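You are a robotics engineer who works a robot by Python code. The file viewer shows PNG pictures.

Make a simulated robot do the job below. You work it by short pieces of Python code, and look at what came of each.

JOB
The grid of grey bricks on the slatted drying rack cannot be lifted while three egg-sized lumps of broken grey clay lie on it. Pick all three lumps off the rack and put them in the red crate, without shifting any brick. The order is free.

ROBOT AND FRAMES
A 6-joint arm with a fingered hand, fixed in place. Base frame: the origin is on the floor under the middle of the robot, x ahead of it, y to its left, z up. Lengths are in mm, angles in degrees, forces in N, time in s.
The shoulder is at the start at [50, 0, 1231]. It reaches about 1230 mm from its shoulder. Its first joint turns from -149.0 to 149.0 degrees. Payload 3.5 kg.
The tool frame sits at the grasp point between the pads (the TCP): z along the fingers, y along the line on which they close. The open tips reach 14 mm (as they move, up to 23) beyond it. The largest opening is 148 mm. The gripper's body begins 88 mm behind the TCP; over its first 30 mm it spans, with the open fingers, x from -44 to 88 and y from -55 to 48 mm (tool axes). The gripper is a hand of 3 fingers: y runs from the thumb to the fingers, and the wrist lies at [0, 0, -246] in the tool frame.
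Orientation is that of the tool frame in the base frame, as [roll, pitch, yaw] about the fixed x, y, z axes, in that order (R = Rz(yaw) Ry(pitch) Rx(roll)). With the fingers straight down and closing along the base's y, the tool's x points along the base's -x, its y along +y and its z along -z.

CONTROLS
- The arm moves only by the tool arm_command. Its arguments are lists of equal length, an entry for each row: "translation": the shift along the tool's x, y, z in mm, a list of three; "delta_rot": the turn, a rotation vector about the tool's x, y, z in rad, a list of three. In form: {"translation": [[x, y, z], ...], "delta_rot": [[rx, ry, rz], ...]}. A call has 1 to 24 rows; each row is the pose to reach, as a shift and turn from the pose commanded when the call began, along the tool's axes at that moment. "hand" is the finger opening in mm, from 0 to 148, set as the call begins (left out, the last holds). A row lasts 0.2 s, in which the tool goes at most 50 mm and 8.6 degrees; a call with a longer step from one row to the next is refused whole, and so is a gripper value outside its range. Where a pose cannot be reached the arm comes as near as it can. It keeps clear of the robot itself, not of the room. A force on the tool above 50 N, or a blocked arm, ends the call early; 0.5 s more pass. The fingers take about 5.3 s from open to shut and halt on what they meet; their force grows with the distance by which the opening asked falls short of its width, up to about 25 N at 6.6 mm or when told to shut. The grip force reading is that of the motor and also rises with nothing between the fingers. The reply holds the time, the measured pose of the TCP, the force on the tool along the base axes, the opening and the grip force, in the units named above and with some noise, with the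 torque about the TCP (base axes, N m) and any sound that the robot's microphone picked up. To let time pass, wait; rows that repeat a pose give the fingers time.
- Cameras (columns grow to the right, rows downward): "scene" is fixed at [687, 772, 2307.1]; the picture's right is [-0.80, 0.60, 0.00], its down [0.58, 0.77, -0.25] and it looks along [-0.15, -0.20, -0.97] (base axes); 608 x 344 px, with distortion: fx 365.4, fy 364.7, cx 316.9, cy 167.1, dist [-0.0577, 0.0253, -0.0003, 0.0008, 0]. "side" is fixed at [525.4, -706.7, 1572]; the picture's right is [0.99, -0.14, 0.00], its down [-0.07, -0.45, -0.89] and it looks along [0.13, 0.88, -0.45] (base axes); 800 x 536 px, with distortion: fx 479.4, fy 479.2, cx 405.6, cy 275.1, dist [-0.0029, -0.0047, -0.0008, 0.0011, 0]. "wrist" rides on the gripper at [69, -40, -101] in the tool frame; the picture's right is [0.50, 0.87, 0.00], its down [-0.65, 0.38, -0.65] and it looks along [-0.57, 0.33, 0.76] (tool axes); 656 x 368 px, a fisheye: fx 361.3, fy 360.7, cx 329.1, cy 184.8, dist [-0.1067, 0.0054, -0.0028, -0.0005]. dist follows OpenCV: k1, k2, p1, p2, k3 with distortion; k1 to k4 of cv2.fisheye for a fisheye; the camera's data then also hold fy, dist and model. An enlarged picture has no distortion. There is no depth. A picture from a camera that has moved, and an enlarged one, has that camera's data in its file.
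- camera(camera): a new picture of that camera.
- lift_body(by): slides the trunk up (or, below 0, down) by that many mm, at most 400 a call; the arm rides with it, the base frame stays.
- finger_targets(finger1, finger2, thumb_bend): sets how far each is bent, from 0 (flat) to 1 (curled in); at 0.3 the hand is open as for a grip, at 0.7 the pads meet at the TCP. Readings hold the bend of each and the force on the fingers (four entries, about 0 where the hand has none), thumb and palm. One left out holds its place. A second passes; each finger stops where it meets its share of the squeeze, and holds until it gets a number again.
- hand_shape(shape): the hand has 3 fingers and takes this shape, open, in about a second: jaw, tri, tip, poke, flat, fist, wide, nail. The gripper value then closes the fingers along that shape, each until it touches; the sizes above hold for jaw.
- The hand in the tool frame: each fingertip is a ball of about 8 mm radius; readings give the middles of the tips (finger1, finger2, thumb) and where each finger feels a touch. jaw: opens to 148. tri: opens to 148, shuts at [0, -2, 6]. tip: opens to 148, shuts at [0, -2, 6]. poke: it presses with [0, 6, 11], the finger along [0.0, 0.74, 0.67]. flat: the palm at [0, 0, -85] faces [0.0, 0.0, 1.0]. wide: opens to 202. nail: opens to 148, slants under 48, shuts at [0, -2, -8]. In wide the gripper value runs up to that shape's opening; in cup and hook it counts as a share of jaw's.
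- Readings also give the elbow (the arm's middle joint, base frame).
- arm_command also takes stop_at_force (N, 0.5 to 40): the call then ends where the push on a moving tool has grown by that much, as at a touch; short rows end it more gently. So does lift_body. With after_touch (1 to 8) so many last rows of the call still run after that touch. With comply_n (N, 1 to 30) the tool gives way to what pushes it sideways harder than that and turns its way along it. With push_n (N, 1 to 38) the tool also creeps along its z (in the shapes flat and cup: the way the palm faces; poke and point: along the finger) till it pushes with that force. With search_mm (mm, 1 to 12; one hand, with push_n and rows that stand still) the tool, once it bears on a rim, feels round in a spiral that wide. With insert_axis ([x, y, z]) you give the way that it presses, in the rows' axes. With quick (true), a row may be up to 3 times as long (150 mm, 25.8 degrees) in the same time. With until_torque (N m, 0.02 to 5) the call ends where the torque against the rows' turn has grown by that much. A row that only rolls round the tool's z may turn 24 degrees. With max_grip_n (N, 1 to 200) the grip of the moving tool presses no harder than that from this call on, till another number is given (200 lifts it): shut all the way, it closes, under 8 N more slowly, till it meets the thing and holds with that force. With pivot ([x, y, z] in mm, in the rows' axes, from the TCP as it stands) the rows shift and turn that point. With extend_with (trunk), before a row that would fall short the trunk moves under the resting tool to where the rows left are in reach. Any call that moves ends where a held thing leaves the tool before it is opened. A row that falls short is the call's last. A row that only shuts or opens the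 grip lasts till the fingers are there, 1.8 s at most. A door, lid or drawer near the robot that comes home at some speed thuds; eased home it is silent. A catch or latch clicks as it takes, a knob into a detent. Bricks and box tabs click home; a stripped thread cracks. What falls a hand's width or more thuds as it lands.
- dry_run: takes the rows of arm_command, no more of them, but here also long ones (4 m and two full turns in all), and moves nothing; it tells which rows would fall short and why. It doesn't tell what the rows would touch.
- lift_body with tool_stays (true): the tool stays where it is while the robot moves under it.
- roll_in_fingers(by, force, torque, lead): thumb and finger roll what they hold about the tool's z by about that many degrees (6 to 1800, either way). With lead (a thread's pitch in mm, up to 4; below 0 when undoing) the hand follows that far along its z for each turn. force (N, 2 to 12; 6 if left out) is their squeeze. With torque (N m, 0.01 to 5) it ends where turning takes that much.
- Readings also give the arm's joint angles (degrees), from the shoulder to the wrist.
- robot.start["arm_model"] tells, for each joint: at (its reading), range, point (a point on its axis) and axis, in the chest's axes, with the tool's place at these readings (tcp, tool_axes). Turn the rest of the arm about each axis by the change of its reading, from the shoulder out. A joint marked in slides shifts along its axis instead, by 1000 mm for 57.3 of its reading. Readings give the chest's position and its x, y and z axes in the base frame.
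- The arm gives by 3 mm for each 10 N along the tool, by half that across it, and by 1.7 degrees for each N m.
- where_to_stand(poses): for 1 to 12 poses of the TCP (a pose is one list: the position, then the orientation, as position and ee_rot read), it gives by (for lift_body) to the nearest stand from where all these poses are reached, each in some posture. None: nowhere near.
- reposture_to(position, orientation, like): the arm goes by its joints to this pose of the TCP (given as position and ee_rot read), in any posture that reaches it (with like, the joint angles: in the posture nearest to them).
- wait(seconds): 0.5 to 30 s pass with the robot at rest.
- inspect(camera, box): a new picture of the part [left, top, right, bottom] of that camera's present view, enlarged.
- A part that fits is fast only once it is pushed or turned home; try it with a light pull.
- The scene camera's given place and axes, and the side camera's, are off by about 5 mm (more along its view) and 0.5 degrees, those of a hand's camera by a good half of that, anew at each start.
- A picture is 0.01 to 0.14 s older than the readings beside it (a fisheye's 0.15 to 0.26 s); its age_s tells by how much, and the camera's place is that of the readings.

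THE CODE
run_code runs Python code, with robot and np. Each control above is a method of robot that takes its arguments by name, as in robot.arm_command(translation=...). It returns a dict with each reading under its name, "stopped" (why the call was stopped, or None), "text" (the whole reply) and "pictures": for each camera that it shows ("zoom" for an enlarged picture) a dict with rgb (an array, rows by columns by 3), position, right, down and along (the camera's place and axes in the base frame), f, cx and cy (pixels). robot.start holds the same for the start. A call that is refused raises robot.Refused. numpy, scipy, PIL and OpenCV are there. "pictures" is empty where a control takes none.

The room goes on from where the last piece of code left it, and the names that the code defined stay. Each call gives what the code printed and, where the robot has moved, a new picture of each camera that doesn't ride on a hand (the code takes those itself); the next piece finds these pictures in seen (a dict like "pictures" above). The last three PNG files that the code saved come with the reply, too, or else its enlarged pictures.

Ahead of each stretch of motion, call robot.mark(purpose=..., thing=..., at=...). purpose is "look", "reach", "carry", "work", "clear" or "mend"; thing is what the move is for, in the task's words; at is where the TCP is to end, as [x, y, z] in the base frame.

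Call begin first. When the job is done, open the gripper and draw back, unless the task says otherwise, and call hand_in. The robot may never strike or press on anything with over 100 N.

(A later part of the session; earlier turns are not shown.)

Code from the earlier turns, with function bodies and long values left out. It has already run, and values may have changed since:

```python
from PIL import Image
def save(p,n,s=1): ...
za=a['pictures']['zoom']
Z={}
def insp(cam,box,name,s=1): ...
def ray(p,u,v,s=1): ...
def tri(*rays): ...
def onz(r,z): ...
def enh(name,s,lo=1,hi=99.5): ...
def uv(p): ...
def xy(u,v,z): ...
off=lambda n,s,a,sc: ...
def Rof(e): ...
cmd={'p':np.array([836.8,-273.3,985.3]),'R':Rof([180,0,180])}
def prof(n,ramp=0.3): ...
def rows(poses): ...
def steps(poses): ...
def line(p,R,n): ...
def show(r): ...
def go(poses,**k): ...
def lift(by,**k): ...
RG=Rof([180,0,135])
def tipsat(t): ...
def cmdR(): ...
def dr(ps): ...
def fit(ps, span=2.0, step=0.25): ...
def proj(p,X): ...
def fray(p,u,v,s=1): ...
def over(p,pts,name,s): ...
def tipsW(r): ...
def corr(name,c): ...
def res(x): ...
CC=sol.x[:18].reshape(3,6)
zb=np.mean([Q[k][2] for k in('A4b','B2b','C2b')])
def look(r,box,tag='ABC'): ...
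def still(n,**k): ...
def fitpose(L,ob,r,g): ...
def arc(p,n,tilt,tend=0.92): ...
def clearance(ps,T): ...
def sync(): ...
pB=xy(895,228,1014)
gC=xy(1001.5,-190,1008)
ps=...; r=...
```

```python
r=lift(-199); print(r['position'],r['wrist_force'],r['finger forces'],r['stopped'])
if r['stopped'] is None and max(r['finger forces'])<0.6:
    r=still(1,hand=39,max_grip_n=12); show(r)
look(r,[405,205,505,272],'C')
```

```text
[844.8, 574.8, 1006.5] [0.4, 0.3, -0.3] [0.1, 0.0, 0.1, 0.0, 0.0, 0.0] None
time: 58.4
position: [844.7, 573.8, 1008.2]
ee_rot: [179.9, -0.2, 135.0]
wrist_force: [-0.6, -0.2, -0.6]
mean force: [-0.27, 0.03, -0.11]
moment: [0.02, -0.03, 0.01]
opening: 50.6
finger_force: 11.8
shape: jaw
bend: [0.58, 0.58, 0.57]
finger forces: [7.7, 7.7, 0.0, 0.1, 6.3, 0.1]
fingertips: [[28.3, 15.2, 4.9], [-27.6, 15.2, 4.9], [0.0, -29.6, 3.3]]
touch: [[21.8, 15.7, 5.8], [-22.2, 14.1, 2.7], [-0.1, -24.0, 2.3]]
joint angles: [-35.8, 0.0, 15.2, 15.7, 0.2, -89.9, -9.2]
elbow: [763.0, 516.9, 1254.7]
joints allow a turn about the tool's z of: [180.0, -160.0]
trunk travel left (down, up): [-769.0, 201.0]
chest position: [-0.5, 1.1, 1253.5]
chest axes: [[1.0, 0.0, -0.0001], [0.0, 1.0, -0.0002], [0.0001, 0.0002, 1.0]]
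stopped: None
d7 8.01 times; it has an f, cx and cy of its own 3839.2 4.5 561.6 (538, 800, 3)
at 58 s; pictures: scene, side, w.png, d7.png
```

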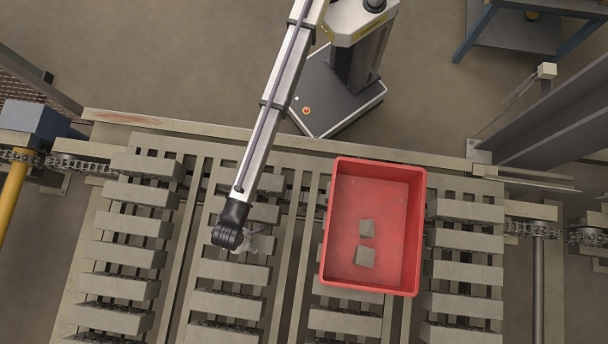

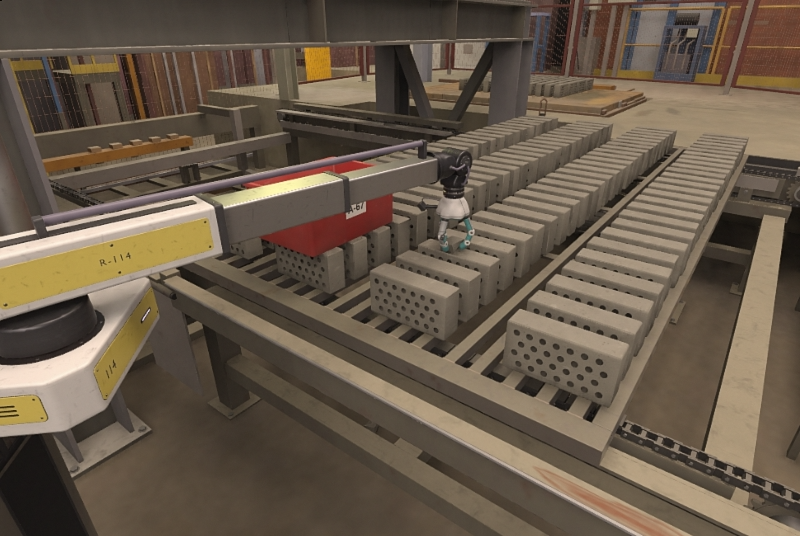

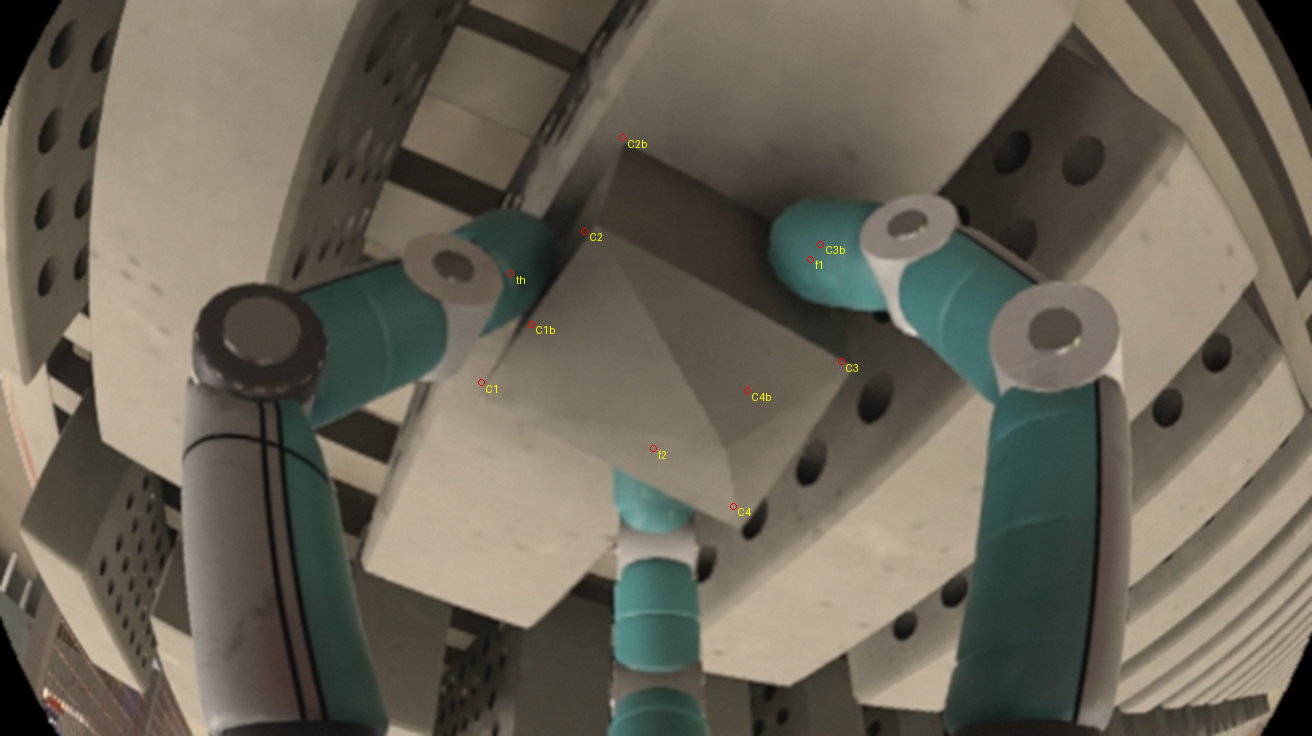

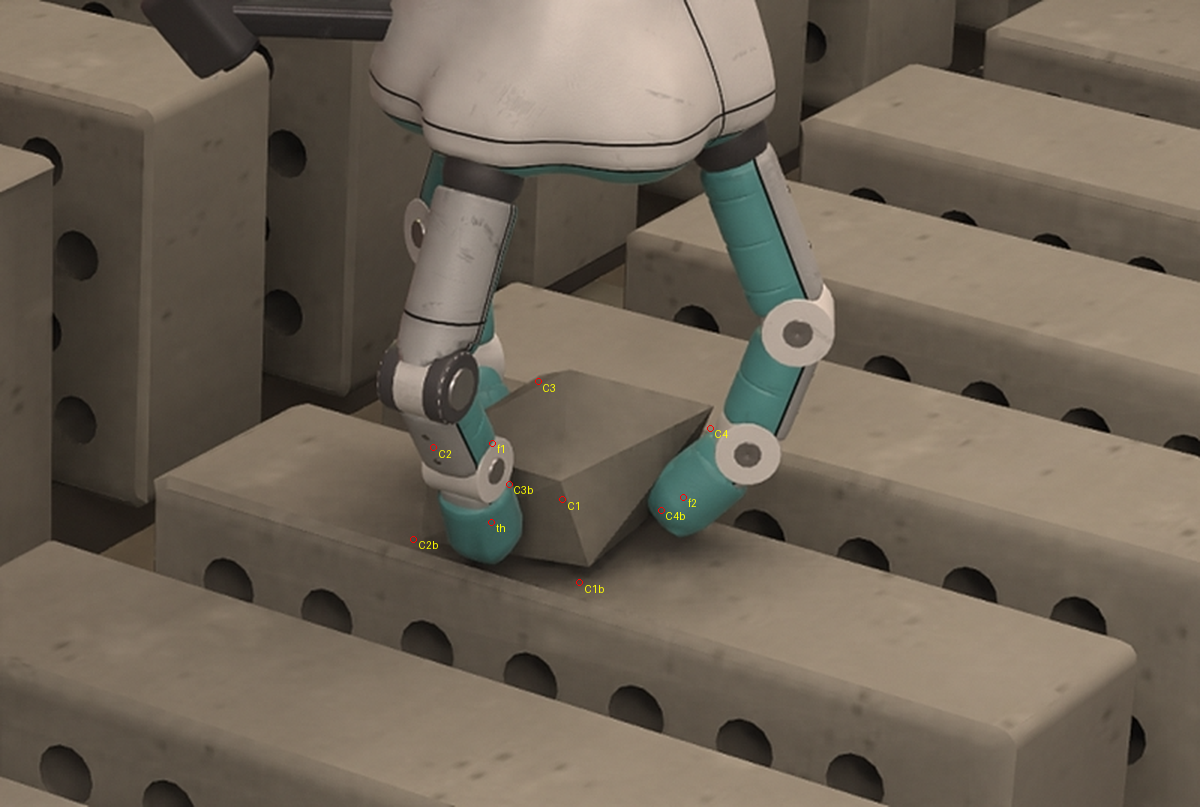

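```python
pC=xy(815,222,1012)
robot.mark(purpose='carry',thing='third lump of clay',at=pC.tolist())
r=lift(199); show(r)
look(r,[410,150,510,217],'k')
insp('scene',[300,145,450,305],'s8'); over(corr('s8',CC),{'p':xy(815,222,995),'far':xy(850,222,1020),'th':xy(750,222,995)},'s8.png',2)
```

```text
time: 61.2
position: [842.9, 575.5, 1208.3]
ee_rot: [179.9, -0.2, 135.0]
wrist_force: [0.4, 0.4, -0.3]
moment: [-0.01, -0.01, 0.0]
opening: 49.9
finger_force: 12.0
shape: jaw
bend: [0.58, 0.57, 0.58]
finger forces: [9.4, 10.0, 0.0, 0.1, 4.8, 0.1]
fingertips: [[27.0, 15.5, 4.7], [-27.6, 16.0, 6.3], [0.4, -28.5, 3.4]]
touch: [[22.3, 15.6, 5.6], [-22.1, 14.9, 2.9], [0.1, -21.5, 3.5]]
joint angles: [-35.8, 0.0, 15.2, 15.7, 0.2, -89.9, -9.1]
elbow: [763.5, 517.4, 1453.8]
trunk travel left (down, up): [-968.0, 2.0]
chest position: [-0.2, -0.1, 1453.8]
chest axes: [[1.0, 0.0, -0.0001], [0.0, 1.0, -0.0002], [0.0001, 0.0002, 1.0]]
stopped: None
d7 8.00 times; it has an f, cx and cy of its own 3836.1 -35.1 1001.3 (538, 800, 3)
s8 2.13 times; it has an f, cx and cy of its own 777.5 178.5 47.3 (346, 608, 3)
at 61 s; pictures: scene, side, w.png, d7.png, s8.png
```

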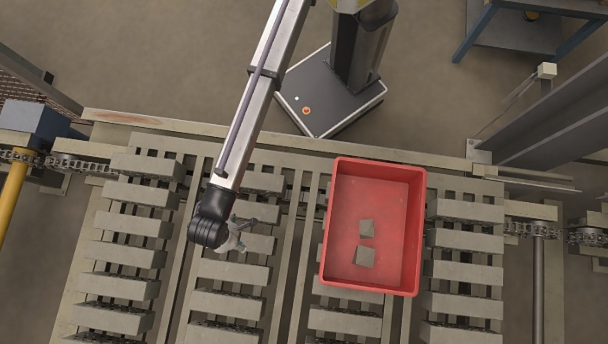

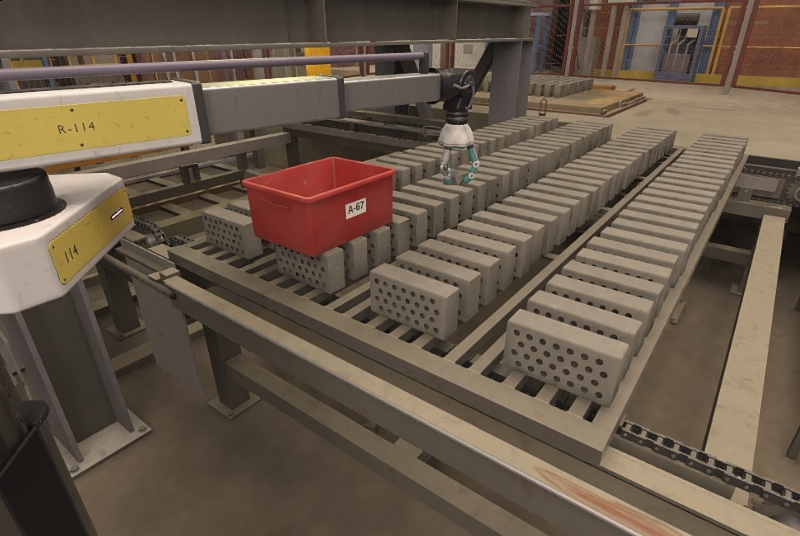

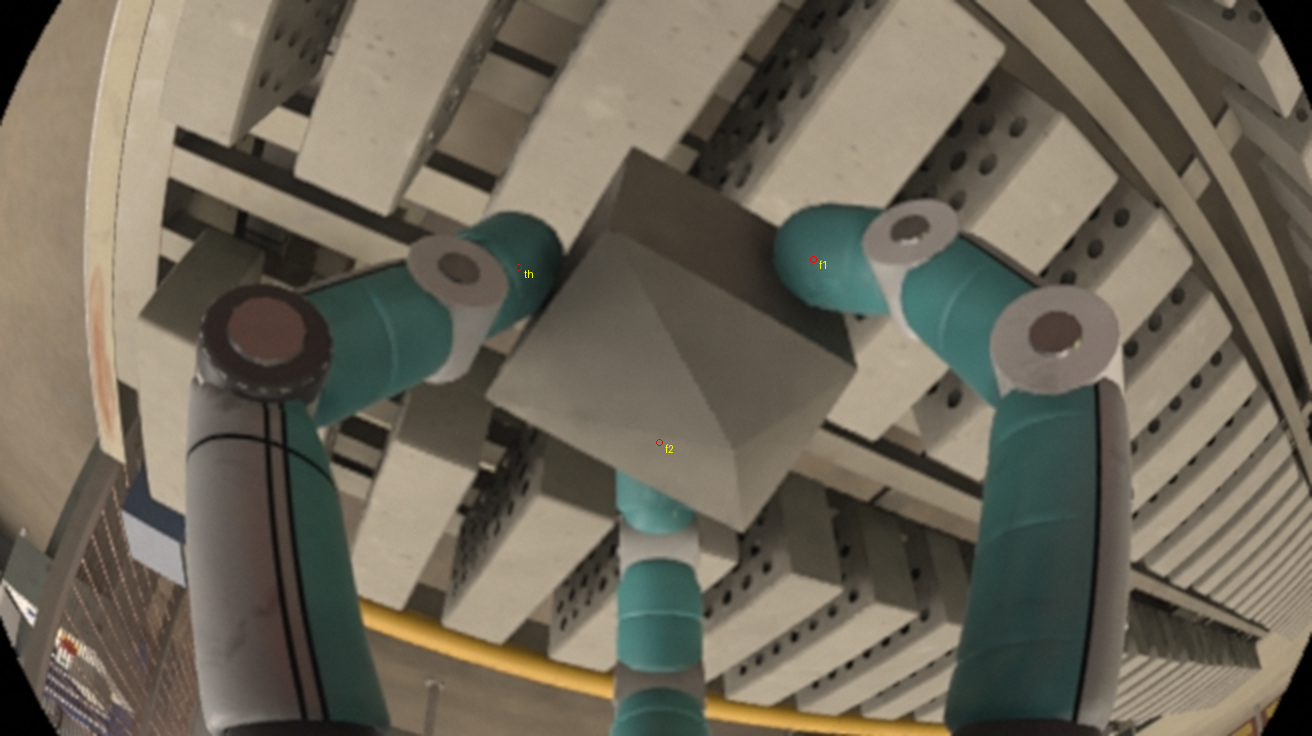

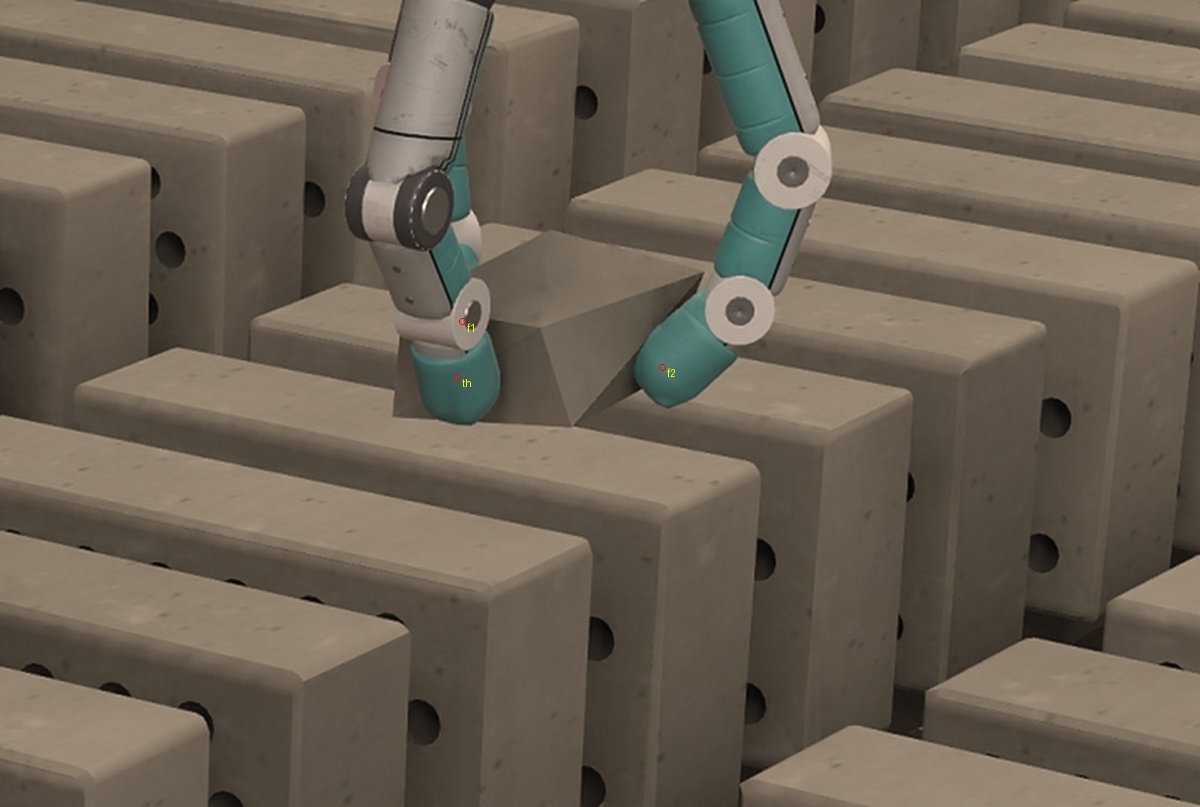

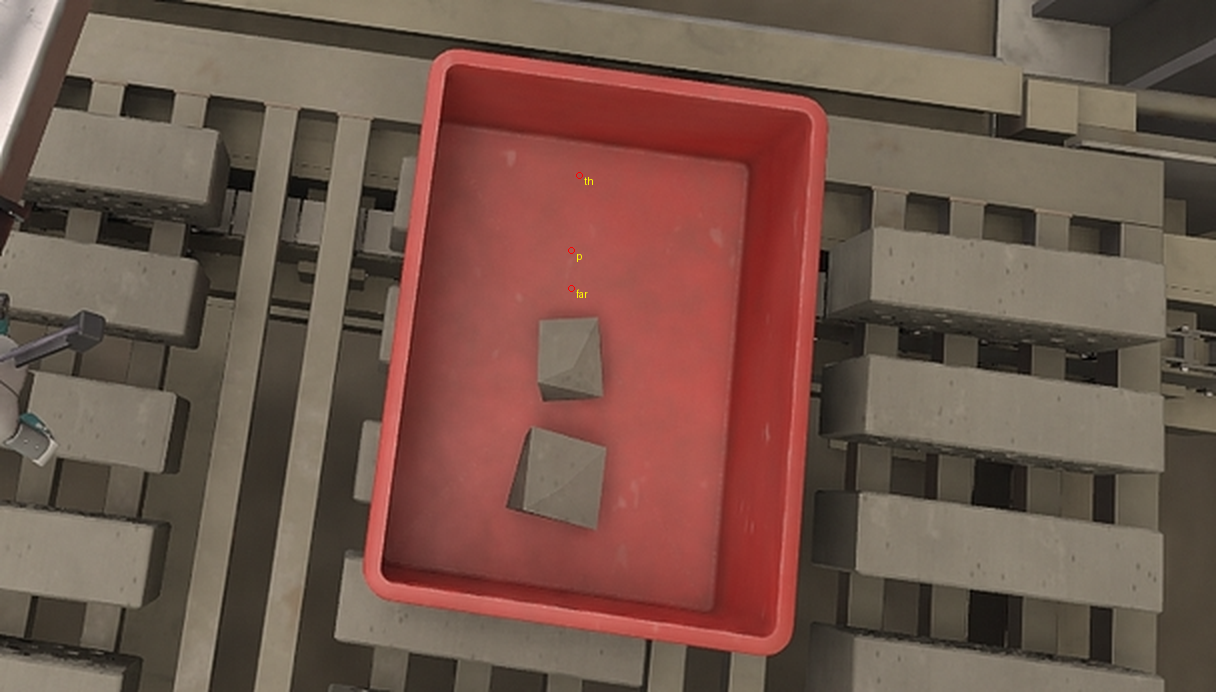

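```python
sync()
ps=line(np.array([pC[0],pC[1],cmd['p'][2]]),RG,15); print(steps(ps)); ps=fit(ps,3,0.5)
if ps:
    r=go(ps); print(r['position'],r['finger forces'],r['wrist_force'],r['stopped'])
    if r['stopped'] is None and np.linalg.norm(np.array(r['position'][:2])-pC[:2])<5 and min(r['finger forces'][:2])>4:
        cmd['p'][2]=1207
        r=lift(1023-1207); print(r['position'],r['wrist_force'],r['stopped'])
        if r['stopped'] is None:
            r=lift(-13,stop_at_force=2.5); show(r)
    look(r,[240,110,420,230],'k')
```

```text
sync [ 842.5  573.8 1207.2] -> [ 843.8  573.8 1207.3] [-179.98, 0.0, 135.0]
(np.float64(38.560198039202284), np.float64(0.0016353007560010624))
ok dz [-2.5, -2.0, -1.5, -1.0, -0.5, 0.0, 0.5, 1.0]
[420.0, 734.1, 1206.8] [10.2, 10.7, 0.0, 0.1, 3.2, 0.0] [-0.7, -0.3, -0.9] None
[421.1, 732.9, 1022.3] [-0.6, 0.6, -1.1] None
!! lift not at goal
time: 68.9
position: [421.7, 733.2, 1012.5]
ee_rot: [179.8, -0.3, 135.0]
wrist_force: [-0.1, 0.3, 0.0]
moment: [0.02, 0.01, 0.02]
opening: 49.8
finger_force: 12.2
shape: jaw
bend: [0.58, 0.57, 0.57]
finger forces: [10.5, 10.4, 0.0, 0.0, 2.5, 0.0]
fingertips: [[27.0, 15.5, 4.7], [-27.6, 16.0, 6.3], [0.4, -28.5, 3.4]]
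touch: [[22.7, 15.8, 5.1], [-22.6, 15.8, 3.1], [0.4, -21.7, 2.7]]
joint angles: [-63.1, 0.0, 10.7, 11.1, 0.2, -89.8, 18.1]
elbow: [375.8, 641.9, 1257.4]
trunk travel left (down, up): [-773.0, 197.0]
chest position: [-0.1, -0.0, 1258.5]
chest axes: [[1.0, 0.0, 0.0], [0.0, 1.0, -0.0002], [0.0, 0.0002, 1.0]]
stopped: the force on the tool changed by as much as was asked; the commanded pose is now the measured one
stopped: the force on the tool changed by as much as was asked; the commanded pose is now the measured one
d7 4.44 times; it has an f, cx and cy of its own 2127.0 736.1 735.3 (538, 800, 3)
at 69 s; pictures: scene, side, w.png, d7.png
```

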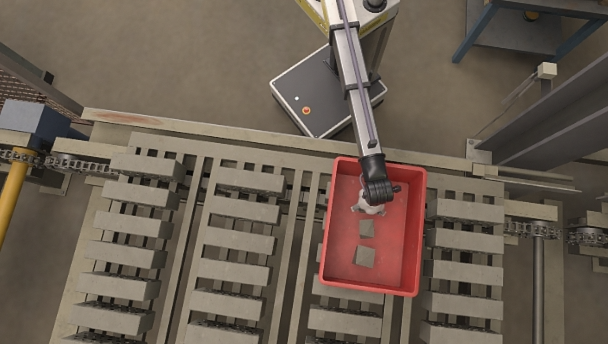

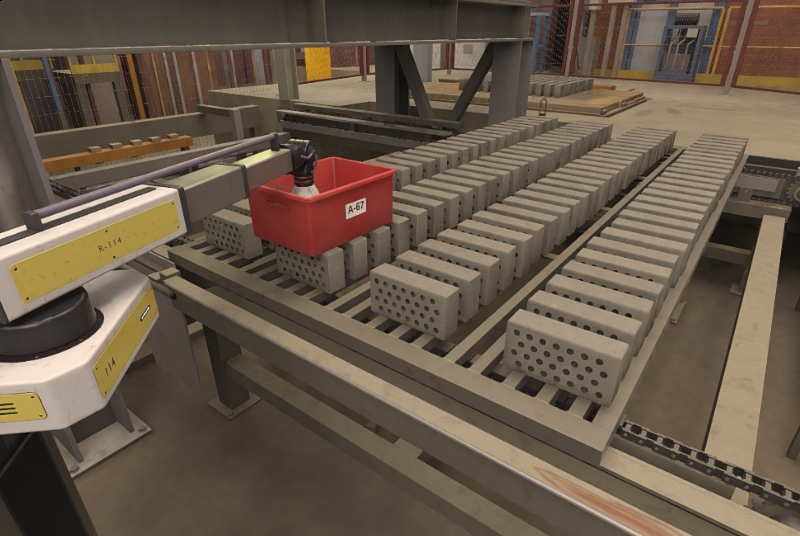

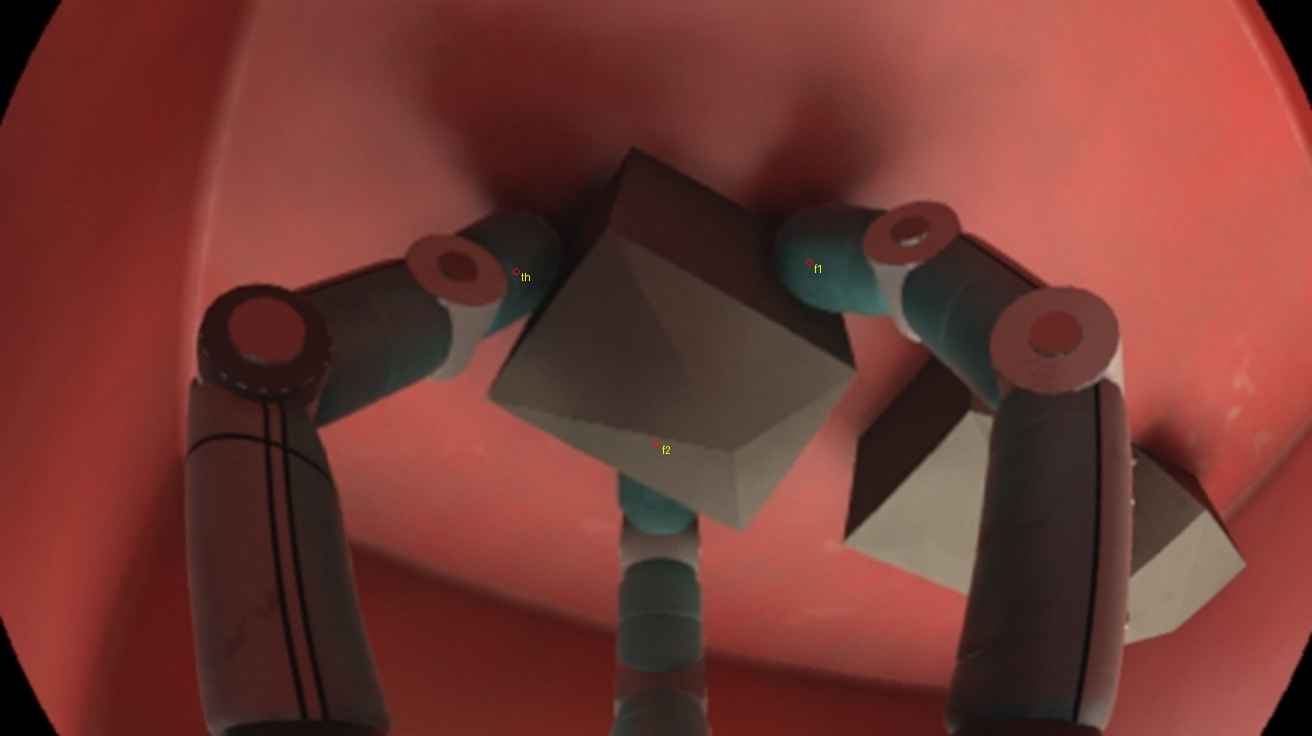

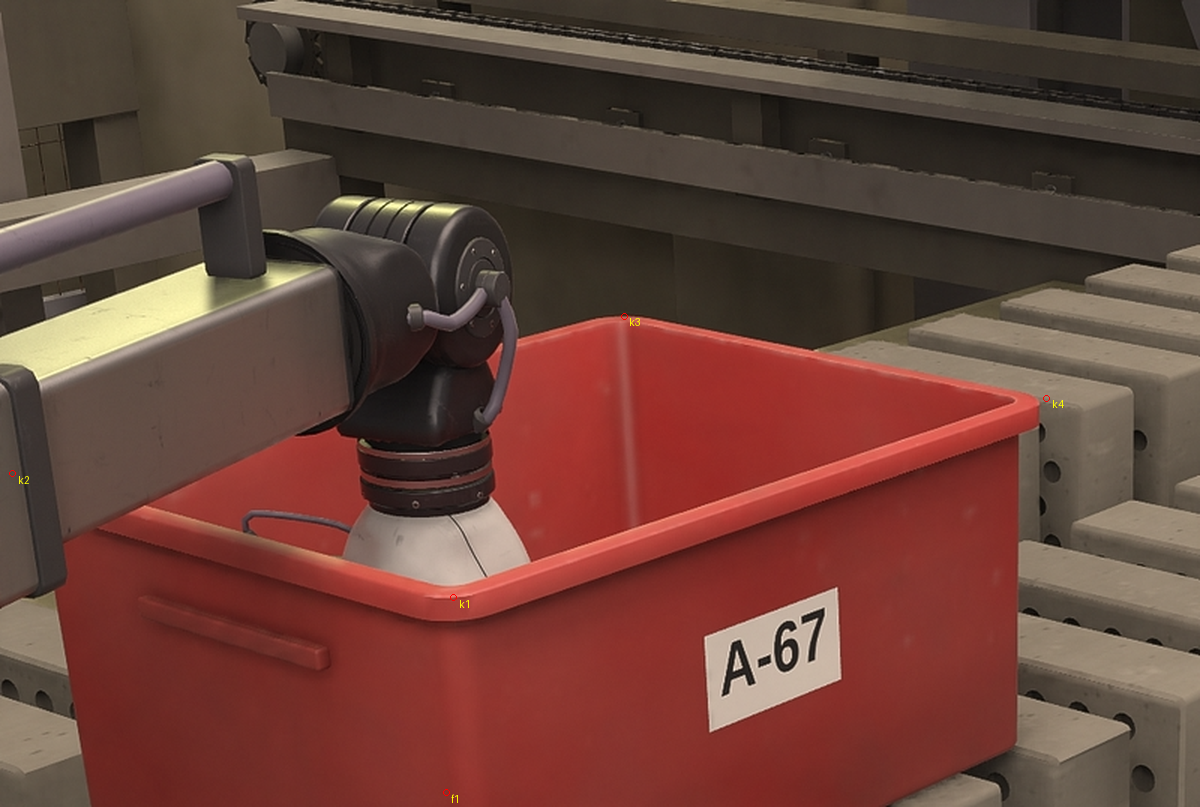

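```python
pE=np.array([50+600*np.cos(np.radians(63.1)),600*np.sin(np.radians(63.1)),1207])
robot.mark(purpose='clear',thing='third lump of clay',at=pE.tolist())
r=still(1,hand=88); print(r['opening'],r['finger forces'],r.get('sound'),r['time'])
if r['opening']>80:
    r=lift(r['trunk travel left (down, up)'][1]-2); print(r['position'],r['wrist_force'],r['stopped'])
    if r['stopped'] is None and r['position'][2]>1203:
        sync()
        ps=line(np.array([pE[0],pE[1],cmd['p'][2]]),RG,8); print(steps(ps)); ps=fit(ps,3,0.5)
        if ps: r=go(ps,hand=130); show(r)
for cam,box,old in(('scene',[300,145,450,305],Z['s3']),('scene',[190,150,310,270],za),('side',[360,210,520,320],zb)):
    z=robot.inspect(camera=cam,box=box)['pictures']['zoom']
    a,b=np.array(z['rgb']).astype(float),np.array(old['rgb']).astype(float)
    d=np.clip(np.abs(a-b*np.median(a)/np.median(b))*4,0,255)
    Image.fromarray(np.hstack([a,d]).astype('uint8')).save('cmp_%s%d.png'%(cam,box[0]))
```

```text
87.1 [0.1, 0.0, 0.1, 0.1, 0.0, 0.1] None 70.5
[421.5, 734.3, 1207.6] [-1.5, 1.1, -0.1] None
sync [ 419.3  733.3 1207.5] -> [ 421.2  733.  1207.2] [179.9, -0.17, 134.99]
(np.float64(35.14010160529237), np.float64(0.03120024554138874))
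ok dz [-1.5, -1.0, -0.5, 0.0, 0.5, 1.0, 1.5, 2.0, 2.5]
time: 75.2
position: [320.7, 534.7, 1206.9]
ee_rot: [179.8, -0.2, 135.0]
wrist_force: [0.5, 0.1, 0.0]
moment: [0.02, 0.01, -0.02]
opening: 129.7
finger_force: 0.0
shape: jaw
bend: [0.35, 0.35, 0.35]
finger forces: [0.0, 0.0, 0.1, 0.1, 0.1, 0.0]
fingertips: [[64.0, 36.8, 5.3], [-63.5, 35.3, 6.0], [-0.2, -72.8, 5.3]]
joint angles: [-63.2, 0.0, 4.4, 4.7, 0.1, -89.8, 18.2]
elbow: [277.3, 445.5, 1454.8]
joints allow a turn about the tool's z of: [150.0, -190.0]
trunk travel left (down, up): [-968.0, 2.0]
chest position: [-0.1, 0.4, 1453.6]
chest axes: [[1.0, 0.0, 0.0], [0.0, 1.0, -0.0001], [0.0, 0.0001, 1.0]]
stopped: None
Traceback (most recent call last):
  File "code33", line 12, in <module>
    a,b=np.array(z['rgb']).astype(float),np.array(old['rgb']).astype(float)
                                                  ~~~^^^^^^^
IndexError: invalid index to scalar variable.
at 75 s; pictures: scene, side, cmp_scene300.png, cmp_scene190.png
```

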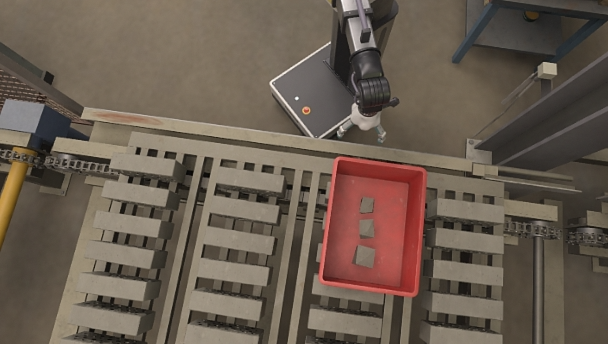

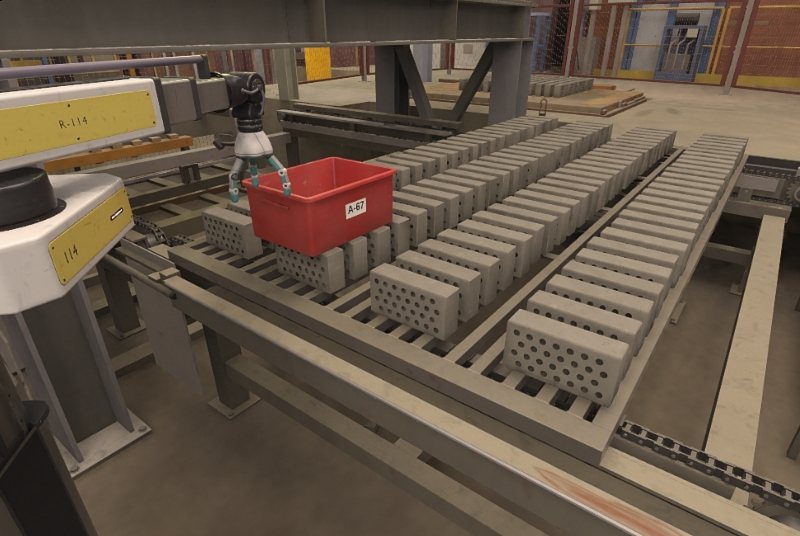

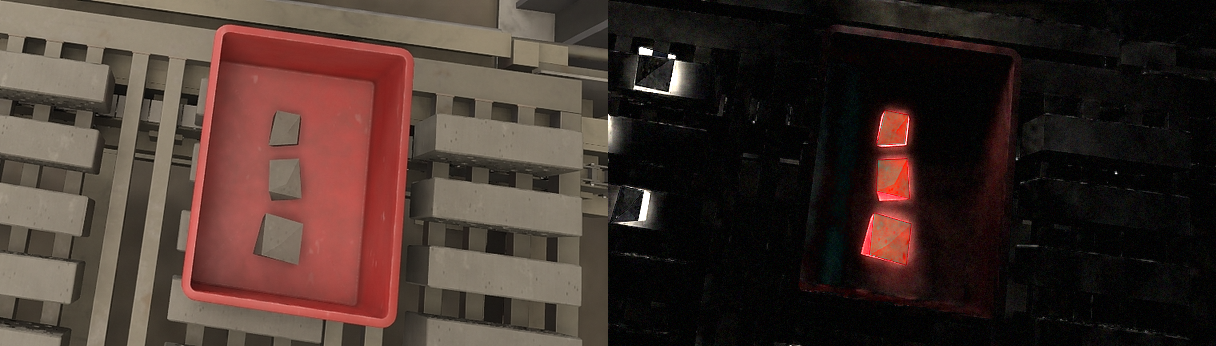

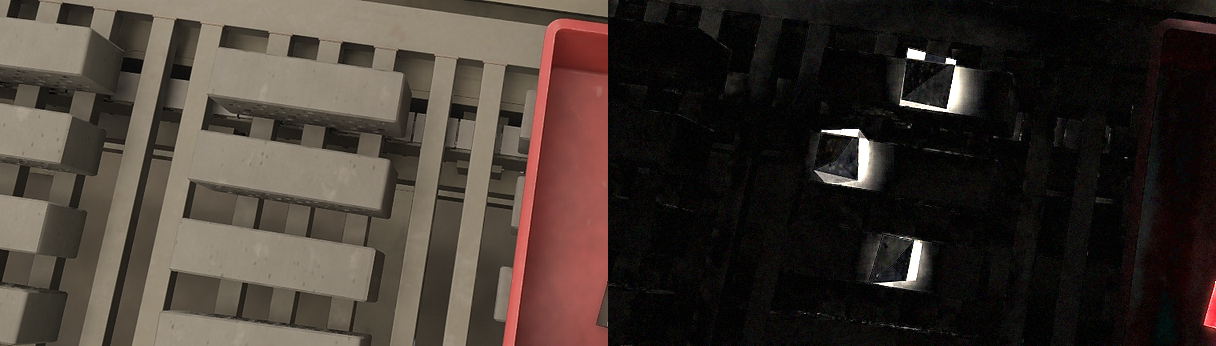

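Request:
hand_in()

```text
Handed in.
```

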